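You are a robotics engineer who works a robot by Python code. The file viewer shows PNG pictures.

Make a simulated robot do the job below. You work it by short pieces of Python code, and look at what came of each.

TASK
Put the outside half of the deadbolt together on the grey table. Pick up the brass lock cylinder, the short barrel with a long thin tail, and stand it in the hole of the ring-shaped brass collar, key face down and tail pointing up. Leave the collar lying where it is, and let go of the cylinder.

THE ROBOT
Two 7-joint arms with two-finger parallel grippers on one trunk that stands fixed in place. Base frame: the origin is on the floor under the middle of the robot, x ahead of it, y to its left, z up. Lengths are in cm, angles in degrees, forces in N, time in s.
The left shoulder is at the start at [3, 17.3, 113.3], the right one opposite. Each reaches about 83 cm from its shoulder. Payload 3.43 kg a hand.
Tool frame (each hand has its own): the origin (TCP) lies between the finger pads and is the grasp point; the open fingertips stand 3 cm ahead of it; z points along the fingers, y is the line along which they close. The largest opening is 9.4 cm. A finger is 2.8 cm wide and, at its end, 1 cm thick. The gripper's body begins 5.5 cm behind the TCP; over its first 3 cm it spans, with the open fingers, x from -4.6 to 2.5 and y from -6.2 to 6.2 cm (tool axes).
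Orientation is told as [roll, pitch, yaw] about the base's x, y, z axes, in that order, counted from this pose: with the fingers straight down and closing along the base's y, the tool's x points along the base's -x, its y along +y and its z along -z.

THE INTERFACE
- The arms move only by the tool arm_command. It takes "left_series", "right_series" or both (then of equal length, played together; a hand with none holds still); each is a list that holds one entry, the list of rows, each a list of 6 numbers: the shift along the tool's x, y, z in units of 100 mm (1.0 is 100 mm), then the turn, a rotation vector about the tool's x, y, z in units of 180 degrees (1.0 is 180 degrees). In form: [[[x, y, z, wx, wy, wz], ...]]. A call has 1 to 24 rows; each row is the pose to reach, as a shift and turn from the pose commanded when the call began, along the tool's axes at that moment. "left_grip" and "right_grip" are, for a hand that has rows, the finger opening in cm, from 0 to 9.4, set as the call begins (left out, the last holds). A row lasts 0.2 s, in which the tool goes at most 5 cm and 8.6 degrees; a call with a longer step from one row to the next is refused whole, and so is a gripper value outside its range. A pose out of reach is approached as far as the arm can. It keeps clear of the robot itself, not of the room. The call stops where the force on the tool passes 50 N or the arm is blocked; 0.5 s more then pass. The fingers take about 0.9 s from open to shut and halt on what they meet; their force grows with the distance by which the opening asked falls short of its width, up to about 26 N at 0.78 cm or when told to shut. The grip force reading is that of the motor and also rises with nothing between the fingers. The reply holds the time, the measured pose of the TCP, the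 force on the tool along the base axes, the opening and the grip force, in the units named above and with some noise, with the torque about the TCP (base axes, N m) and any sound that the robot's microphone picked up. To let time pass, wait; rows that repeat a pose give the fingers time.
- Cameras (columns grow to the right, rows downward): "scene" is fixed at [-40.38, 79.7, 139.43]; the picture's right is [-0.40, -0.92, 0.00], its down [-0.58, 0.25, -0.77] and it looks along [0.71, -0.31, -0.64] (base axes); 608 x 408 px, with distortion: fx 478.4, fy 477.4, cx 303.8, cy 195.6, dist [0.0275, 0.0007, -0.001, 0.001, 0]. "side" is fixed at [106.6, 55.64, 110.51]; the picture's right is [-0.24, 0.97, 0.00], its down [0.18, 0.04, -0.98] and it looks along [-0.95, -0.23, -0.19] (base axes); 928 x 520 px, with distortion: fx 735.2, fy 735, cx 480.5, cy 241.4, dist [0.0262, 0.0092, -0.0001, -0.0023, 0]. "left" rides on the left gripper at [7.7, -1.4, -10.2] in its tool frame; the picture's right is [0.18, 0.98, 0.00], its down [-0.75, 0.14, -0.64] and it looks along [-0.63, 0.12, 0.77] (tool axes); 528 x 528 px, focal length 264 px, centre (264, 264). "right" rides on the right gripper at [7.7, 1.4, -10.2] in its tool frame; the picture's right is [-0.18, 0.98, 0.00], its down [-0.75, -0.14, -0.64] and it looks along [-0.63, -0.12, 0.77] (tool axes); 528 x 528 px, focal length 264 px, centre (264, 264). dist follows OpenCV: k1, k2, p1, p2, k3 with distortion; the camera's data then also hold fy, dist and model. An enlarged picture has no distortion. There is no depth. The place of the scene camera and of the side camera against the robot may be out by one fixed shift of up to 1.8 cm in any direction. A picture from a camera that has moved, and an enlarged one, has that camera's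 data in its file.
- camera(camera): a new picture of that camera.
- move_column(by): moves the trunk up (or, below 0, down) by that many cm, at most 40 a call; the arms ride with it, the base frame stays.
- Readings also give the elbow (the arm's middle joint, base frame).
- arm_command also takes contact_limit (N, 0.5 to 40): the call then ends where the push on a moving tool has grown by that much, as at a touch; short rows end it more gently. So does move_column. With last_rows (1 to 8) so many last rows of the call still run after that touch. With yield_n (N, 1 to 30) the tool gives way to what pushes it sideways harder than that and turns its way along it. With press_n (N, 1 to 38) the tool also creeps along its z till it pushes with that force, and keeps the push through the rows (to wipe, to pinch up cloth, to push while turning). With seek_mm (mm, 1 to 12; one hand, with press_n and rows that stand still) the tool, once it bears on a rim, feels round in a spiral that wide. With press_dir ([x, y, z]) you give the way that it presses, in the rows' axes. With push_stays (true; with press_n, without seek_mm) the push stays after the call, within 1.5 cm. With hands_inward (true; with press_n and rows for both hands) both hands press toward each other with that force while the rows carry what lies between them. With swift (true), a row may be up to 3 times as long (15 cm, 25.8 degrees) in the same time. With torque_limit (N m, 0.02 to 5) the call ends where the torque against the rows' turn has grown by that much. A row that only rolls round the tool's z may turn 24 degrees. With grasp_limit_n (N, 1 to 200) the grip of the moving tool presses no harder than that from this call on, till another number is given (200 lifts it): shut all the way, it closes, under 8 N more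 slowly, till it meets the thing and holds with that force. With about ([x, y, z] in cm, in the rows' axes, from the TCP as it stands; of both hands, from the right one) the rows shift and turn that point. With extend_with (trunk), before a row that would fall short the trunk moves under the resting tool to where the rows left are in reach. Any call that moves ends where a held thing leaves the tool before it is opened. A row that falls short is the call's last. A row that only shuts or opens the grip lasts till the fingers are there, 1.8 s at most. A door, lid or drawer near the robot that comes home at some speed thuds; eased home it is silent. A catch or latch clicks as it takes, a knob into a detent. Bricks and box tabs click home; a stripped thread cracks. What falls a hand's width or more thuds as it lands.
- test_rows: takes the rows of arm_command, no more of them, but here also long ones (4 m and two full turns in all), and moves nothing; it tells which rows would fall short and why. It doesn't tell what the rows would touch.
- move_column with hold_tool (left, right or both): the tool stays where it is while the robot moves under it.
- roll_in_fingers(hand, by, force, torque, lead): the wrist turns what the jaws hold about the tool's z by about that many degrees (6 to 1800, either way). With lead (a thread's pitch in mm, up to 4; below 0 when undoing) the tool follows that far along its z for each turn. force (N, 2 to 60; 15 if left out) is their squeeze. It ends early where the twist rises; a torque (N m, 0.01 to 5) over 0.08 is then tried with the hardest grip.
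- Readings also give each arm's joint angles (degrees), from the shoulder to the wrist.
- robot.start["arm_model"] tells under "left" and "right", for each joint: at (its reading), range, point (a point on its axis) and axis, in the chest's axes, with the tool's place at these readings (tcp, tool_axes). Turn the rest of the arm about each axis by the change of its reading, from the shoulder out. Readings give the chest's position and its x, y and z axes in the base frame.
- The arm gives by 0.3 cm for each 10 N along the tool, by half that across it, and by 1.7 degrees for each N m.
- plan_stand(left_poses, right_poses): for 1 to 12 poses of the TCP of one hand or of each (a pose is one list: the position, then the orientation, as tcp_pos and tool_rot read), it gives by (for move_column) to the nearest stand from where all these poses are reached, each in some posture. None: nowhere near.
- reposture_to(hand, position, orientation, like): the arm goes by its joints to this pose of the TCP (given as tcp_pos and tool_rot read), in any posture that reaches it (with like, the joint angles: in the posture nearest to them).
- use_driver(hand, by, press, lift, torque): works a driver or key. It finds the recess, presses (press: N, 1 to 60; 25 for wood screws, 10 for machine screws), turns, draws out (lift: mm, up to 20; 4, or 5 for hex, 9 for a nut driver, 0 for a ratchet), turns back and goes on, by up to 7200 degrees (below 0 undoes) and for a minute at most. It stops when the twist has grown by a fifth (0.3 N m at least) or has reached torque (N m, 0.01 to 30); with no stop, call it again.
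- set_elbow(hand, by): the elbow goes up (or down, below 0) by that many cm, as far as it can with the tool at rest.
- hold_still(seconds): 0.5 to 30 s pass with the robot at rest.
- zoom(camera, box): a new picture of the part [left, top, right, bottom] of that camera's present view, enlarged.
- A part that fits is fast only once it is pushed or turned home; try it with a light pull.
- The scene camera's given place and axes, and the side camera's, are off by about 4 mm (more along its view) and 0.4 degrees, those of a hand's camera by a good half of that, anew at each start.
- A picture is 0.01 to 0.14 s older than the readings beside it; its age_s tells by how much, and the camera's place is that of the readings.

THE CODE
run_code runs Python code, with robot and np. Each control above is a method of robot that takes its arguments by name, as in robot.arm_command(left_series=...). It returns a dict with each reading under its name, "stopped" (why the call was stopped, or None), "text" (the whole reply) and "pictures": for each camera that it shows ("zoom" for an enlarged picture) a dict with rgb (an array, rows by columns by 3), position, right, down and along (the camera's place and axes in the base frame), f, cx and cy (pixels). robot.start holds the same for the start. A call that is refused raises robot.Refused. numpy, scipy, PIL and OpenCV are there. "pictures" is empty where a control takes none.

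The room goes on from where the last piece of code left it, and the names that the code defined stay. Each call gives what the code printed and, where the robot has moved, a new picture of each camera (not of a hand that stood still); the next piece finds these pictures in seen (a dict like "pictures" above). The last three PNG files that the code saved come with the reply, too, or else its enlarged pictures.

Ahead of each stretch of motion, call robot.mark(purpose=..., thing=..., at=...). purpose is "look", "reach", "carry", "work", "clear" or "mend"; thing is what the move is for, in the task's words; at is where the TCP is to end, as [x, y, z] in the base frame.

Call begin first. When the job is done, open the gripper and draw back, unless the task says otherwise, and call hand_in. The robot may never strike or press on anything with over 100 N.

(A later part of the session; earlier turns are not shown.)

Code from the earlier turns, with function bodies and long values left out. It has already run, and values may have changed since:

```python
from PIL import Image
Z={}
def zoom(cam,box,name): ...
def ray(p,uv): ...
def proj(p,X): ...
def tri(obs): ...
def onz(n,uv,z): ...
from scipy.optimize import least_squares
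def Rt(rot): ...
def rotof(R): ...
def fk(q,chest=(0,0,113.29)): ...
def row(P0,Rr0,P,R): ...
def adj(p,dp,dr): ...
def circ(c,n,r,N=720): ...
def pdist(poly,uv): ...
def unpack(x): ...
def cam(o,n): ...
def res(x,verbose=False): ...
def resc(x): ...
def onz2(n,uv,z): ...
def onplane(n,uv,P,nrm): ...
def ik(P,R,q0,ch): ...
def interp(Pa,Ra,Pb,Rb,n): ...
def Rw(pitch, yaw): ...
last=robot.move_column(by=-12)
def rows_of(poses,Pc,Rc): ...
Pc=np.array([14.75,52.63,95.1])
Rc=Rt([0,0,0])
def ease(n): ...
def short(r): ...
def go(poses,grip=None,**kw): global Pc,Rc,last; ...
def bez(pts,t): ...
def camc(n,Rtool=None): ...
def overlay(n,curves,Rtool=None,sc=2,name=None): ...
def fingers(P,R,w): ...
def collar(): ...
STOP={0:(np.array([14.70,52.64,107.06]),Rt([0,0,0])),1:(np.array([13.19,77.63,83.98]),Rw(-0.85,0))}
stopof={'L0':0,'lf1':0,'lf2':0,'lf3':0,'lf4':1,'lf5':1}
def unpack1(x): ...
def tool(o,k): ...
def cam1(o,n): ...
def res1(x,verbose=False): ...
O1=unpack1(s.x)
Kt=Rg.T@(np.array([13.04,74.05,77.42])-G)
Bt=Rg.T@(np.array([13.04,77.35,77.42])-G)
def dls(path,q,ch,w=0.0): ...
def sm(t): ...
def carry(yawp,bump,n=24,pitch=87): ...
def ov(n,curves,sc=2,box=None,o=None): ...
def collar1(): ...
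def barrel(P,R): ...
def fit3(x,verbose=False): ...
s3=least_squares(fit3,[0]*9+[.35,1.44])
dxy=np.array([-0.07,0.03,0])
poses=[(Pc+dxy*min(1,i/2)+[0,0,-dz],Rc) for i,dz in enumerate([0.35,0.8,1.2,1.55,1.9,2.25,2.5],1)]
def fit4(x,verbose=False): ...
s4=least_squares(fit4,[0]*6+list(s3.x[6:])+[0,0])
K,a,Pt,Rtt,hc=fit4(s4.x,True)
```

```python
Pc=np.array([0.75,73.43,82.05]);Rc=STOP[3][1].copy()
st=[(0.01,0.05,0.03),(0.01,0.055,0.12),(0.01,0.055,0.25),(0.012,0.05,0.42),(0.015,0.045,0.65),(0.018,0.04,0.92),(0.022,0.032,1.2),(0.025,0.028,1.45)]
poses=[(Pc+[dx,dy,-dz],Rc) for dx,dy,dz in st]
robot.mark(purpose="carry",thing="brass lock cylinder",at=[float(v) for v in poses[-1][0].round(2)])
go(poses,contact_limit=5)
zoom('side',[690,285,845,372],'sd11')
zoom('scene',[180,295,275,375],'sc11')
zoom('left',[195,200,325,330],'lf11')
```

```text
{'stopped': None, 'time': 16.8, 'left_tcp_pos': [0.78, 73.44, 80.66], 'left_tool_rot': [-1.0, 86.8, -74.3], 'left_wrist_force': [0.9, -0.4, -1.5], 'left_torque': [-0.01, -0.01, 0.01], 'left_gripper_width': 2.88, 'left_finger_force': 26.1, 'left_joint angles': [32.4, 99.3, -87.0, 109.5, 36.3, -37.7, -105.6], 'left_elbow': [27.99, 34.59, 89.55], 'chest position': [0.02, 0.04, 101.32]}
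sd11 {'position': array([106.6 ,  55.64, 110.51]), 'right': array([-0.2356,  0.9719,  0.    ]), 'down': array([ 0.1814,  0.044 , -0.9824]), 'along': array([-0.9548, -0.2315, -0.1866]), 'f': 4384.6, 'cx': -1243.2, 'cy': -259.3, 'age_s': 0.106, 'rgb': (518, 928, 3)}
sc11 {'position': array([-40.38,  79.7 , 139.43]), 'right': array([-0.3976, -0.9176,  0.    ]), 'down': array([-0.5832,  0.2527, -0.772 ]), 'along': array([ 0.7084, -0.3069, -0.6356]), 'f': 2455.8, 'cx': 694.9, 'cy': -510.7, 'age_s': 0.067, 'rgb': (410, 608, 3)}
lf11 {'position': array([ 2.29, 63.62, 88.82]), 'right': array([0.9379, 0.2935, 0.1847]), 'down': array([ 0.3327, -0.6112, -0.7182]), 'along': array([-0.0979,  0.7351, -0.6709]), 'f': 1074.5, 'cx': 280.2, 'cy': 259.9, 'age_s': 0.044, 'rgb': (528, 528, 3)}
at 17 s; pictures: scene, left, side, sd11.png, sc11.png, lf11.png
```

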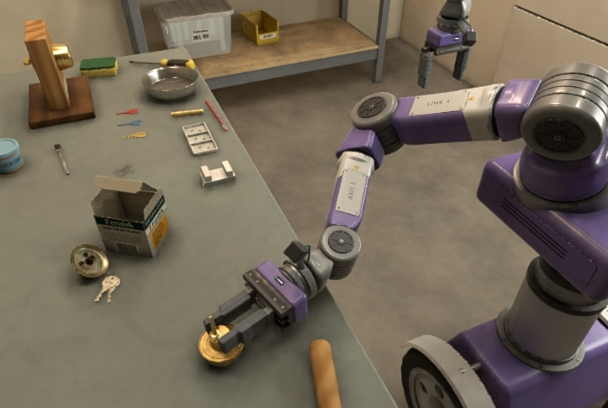

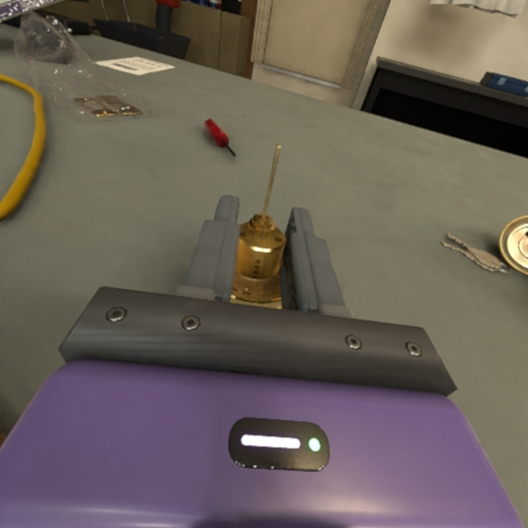

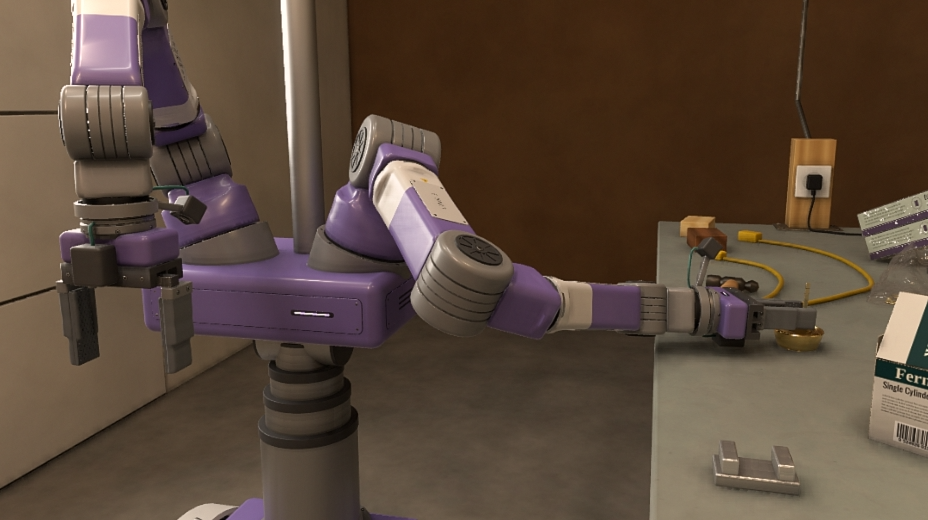

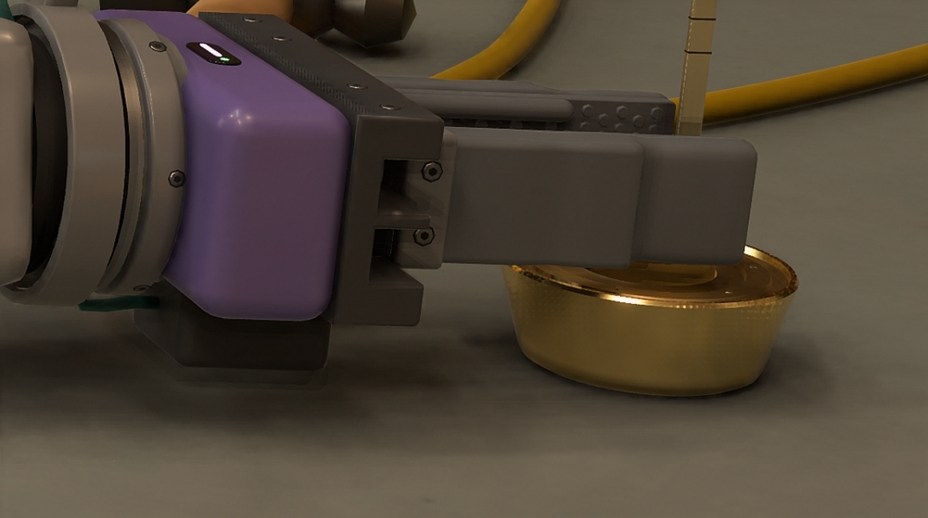

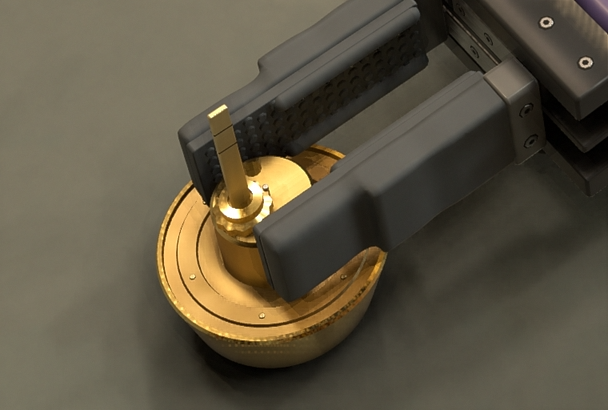

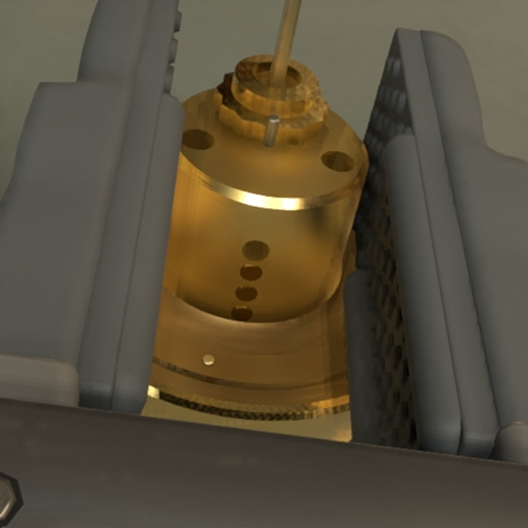

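```python
robot.mark(purpose="clear",thing="brass lock cylinder",at=[float(v) for v in Pc.round(2)])
go([(Pc,Rc)],grip=5.2)
print([l for l in last['text'].split('\n') if 'sound' in l or 'hear' in l])
zoom('side',[735,275,860,360],'sd12')
zoom('scene',[180,295,275,375],'sc12')
zoom('left',[195,200,325,330],'lf12')
```

```text
{'stopped': None, 'time': 17.5, 'left_tcp_pos': [0.81, 73.45, 80.67], 'left_tool_rot': [-1.0, 86.9, -73.8], 'left_wrist_force': [0.6, 0.7, 0.0], 'left_torque': [0.01, -0.01, -0.03], 'left_gripper_width': 5.18, 'left_finger_force': 0.0, 'left_joint angles': [32.2, 99.3, -87.1, 109.4, 36.7, -36.9, -105.9], 'left_elbow': [27.99, 34.01, 89.3], 'chest position': [0.02, 0.04, 101.32]}
[]
sd12 {'position': array([106.6 ,  55.64, 110.51]), 'right': array([-0.2356,  0.9719,  0.    ]), 'down': array([ 0.1814,  0.044 , -0.9824]), 'along': array([-0.9548, -0.2315, -0.1866]), 'f': 4486.6, 'cx': -1464.7, 'cy': -204.0, 'age_s': 0.057, 'rgb': (518, 928, 3)}
sc12 {'position': array([-40.38,  79.7 , 139.43]), 'right': array([-0.3976, -0.9176,  0.    ]), 'down': array([-0.5832,  0.2527, -0.772 ]), 'along': array([ 0.7084, -0.3069, -0.6356]), 'f': 2455.8, 'cx': 694.9, 'cy': -510.7, 'age_s': 0.084, 'rgb': (410, 608, 3)}
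lf12 {'position': array([ 2.34, 63.81, 88.83]), 'right': array([0.9358, 0.3009, 0.1837]), 'down': array([ 0.3367, -0.6085, -0.7185]), 'along': array([-0.1044,  0.7343, -0.6708]), 'f': 1074.5, 'cx': 280.2, 'cy': 259.9, 'age_s': 0.027, 'rgb': (528, 528, 3)}
at 18 s; pictures: scene, left, side, sd12.png, sc12.png, lf12.png
```

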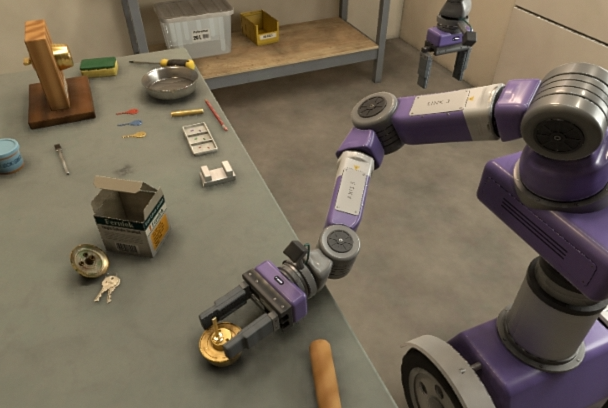

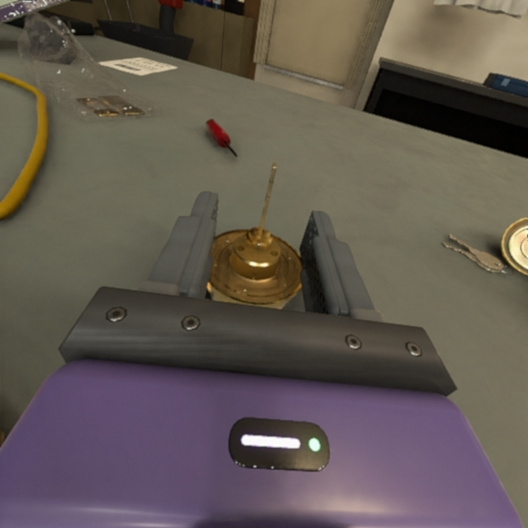

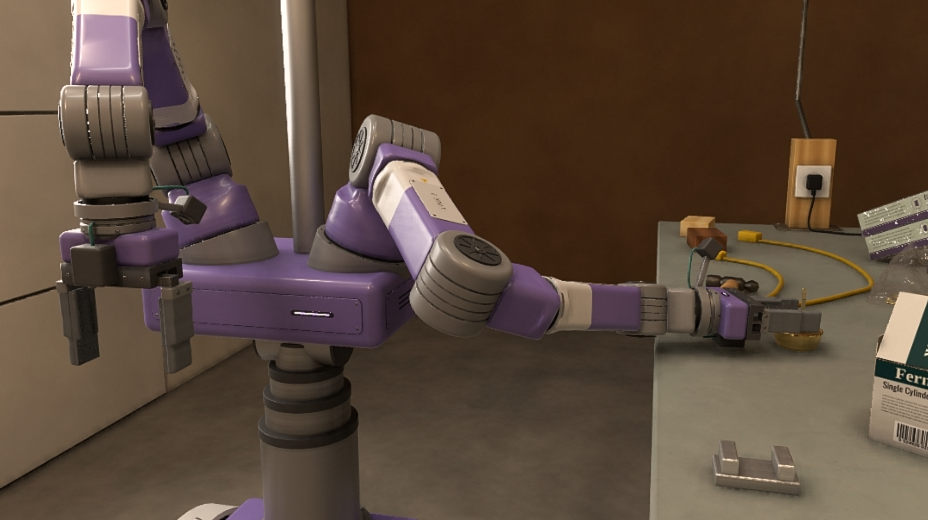

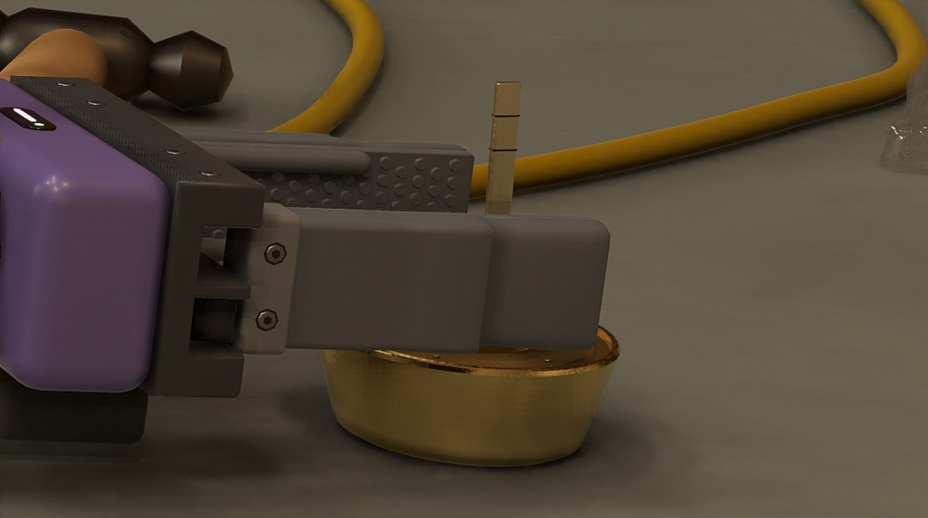

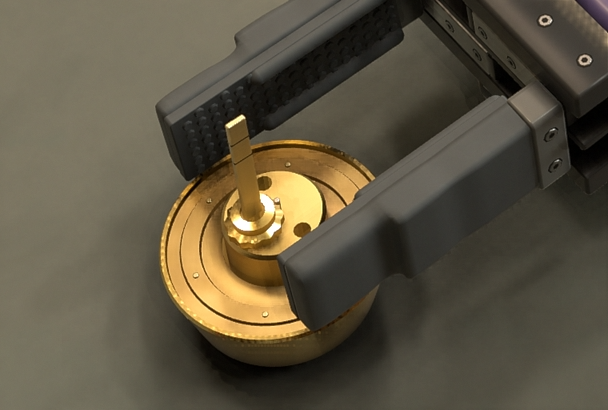

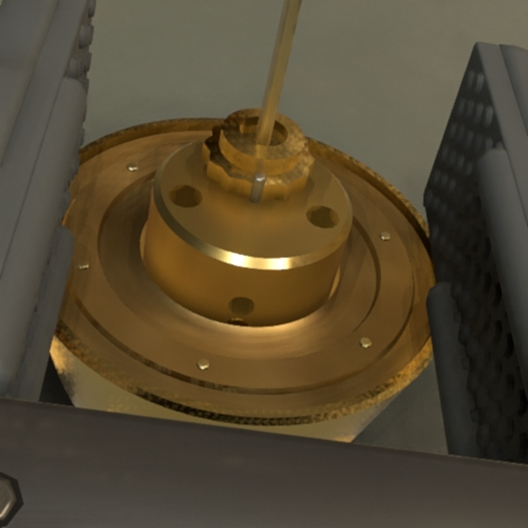

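```python
back=-Rc[:,2].copy();back[2]=0;back/=np.linalg.norm(back)
E=Pc+back*8+[0,0,11]
poses=[(bez([Pc,Pc+back*2+[0,0,5],E],t),Rc) for t in ease(7)]
t=robot.test_rows(left_series=[rows_of(poses,Pc,Rc)])['text'];print(t);assert t.startswith('every')
robot.mark(purpose="clear",thing="brass lock cylinder",at=[float(v) for v in E.round(2)])
go(poses)
zoom('side',[735,275,860,360],'sd13')
zoom('scene',[180,295,275,375],'sc13')
hc2=np.array([0.27,75.21,0])
cvs=collar1()+[(circ(hc2+[0,0,76.15+3.3],[0,0,1],1.40),'cyan')]
ov('sd13',cvs,2,[300,50,660,490]);ov('sc13',cvs,2)
```

```text
every row is in reach
{'stopped': None, 'time': 19.4, 'left_tcp_pos': [3.07, 65.81, 91.7], 'left_tool_rot': [-1.0, 86.9, -73.8], 'left_wrist_force': [-0.3, -0.2, -0.5], 'left_torque': [0.01, -0.04, 0.01], 'left_gripper_width': 5.18, 'left_finger_force': 0.1, 'left_joint angles': [15.5, 87.0, -92.3, 134.3, 19.8, -44.5, -101.6], 'left_elbow': [32.71, 29.41, 98.8], 'chest position': [0.02, 0.05, 101.32]}
sd13 {'position': array([106.6 ,  55.64, 110.51]), 'right': array([-0.2356,  0.9719,  0.    ]), 'down': array([ 0.1814,  0.044 , -0.9824]), 'along': array([-0.9548, -0.2315, -0.1866]), 'f': 4486.6, 'cx': -1464.7, 'cy': -204.0, 'age_s': 0.098, 'rgb': (518, 928, 3)}
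sc13 {'position': array([-40.38,  79.7 , 139.43]), 'right': array([-0.3976, -0.9176,  0.    ]), 'down': array([-0.5832,  0.2527, -0.772 ]), 'along': array([ 0.7084, -0.3069, -0.6356]), 'f': 2455.8, 'cx': 694.9, 'cy': -510.7, 'age_s': 0.058, 'rgb': (410, 608, 3)}
at 19 s; pictures: scene, left, side, sc13.png, sd13_o.png, sc13_o.png
```

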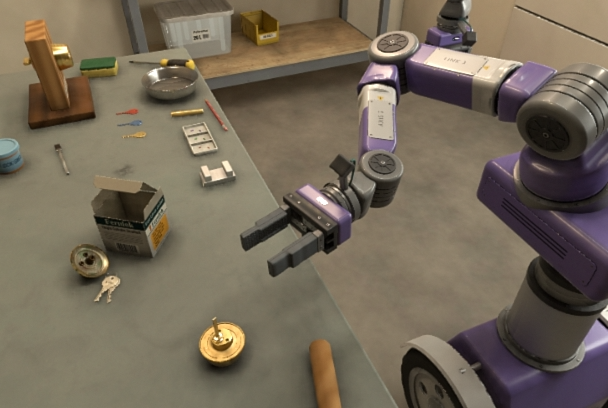

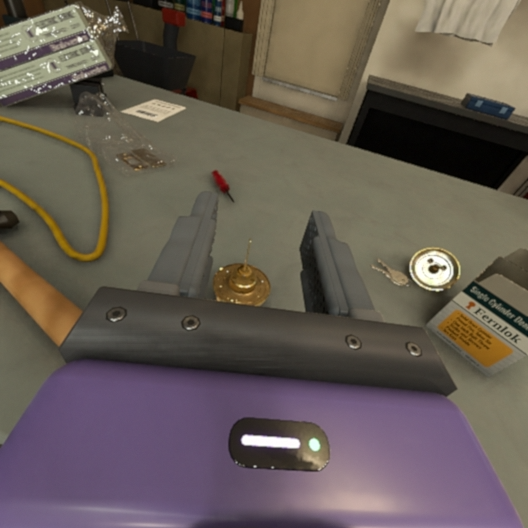

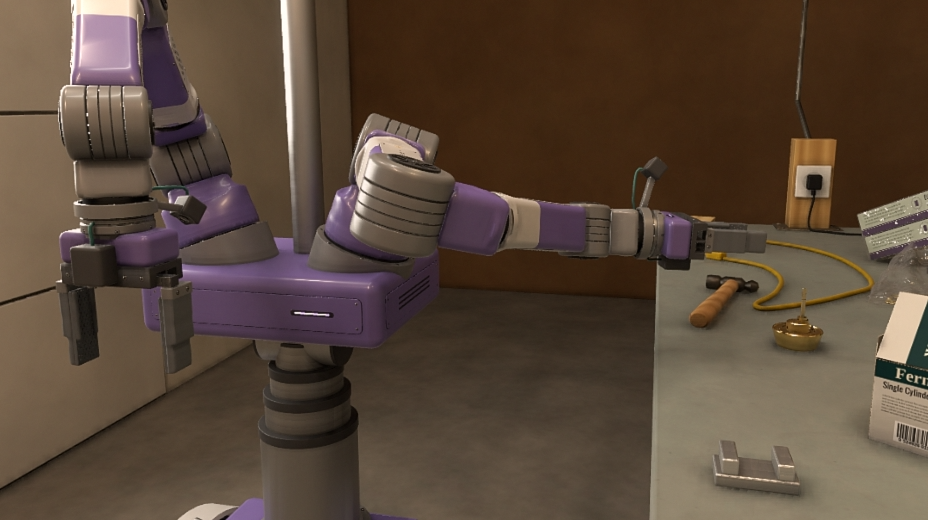

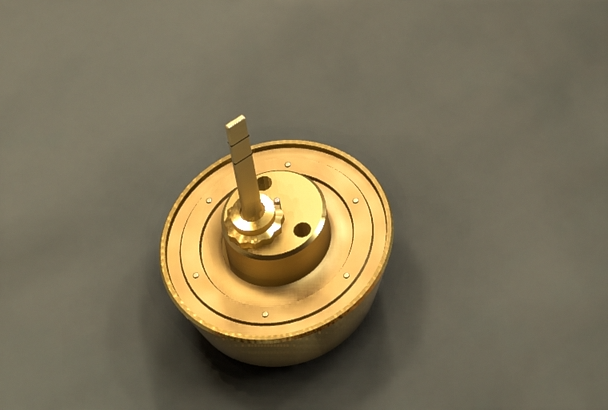

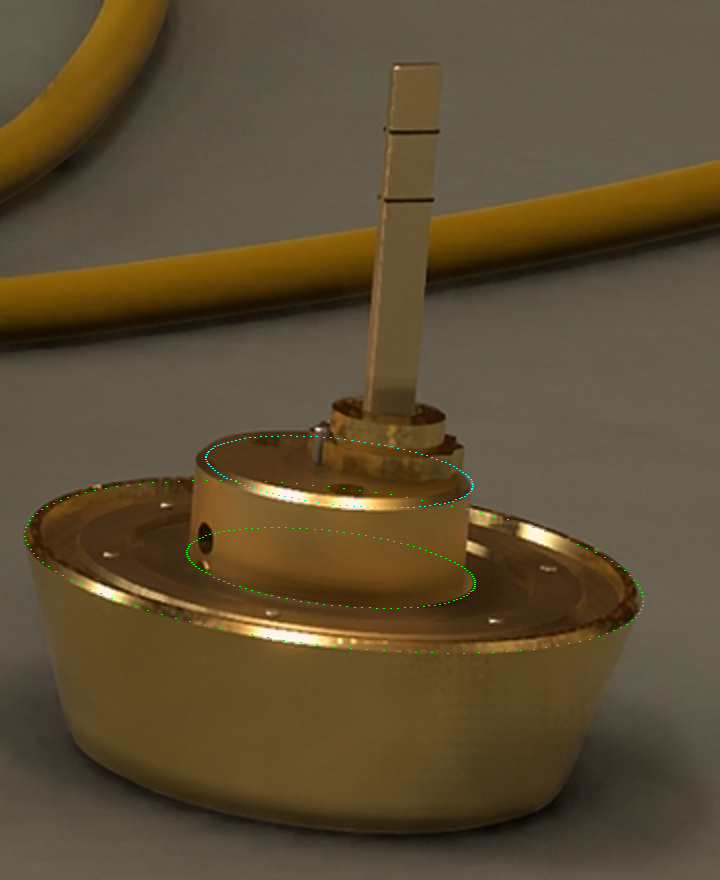

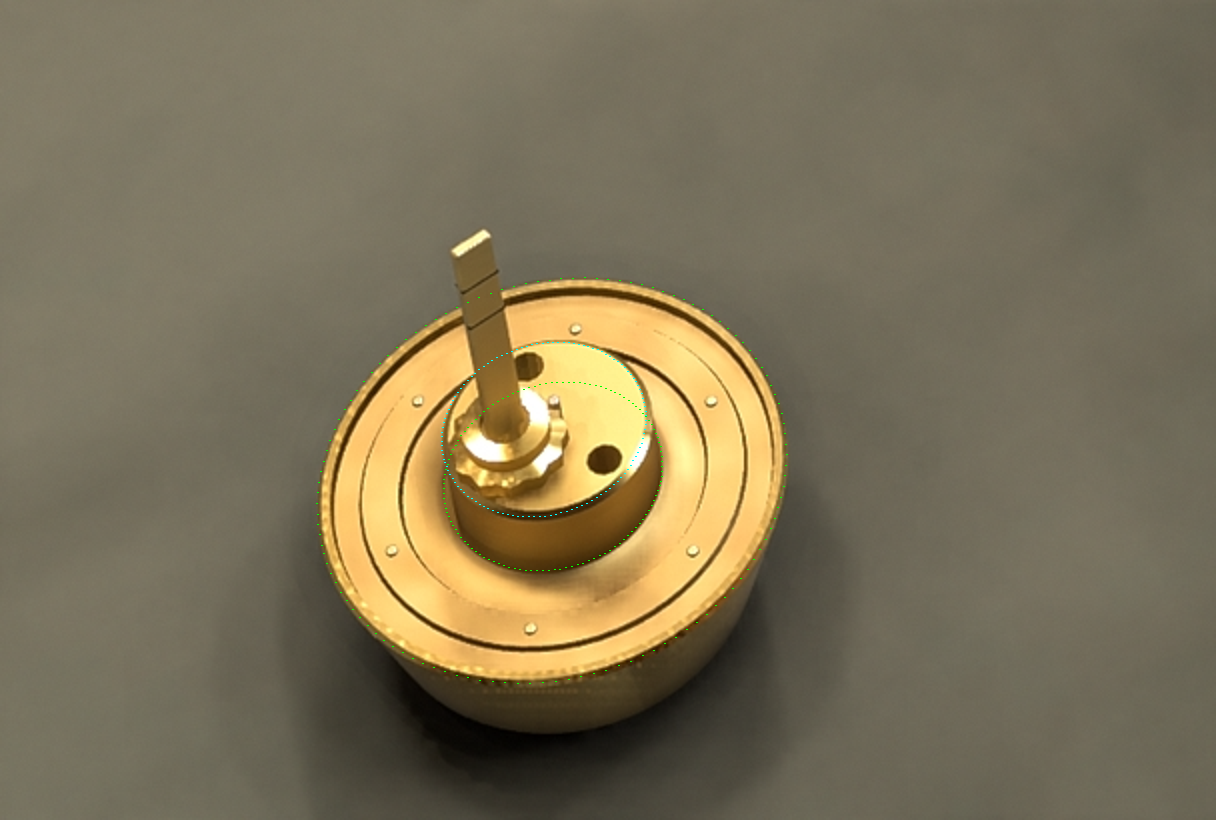

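Request:
hand_in()

```text
Handed in.
```

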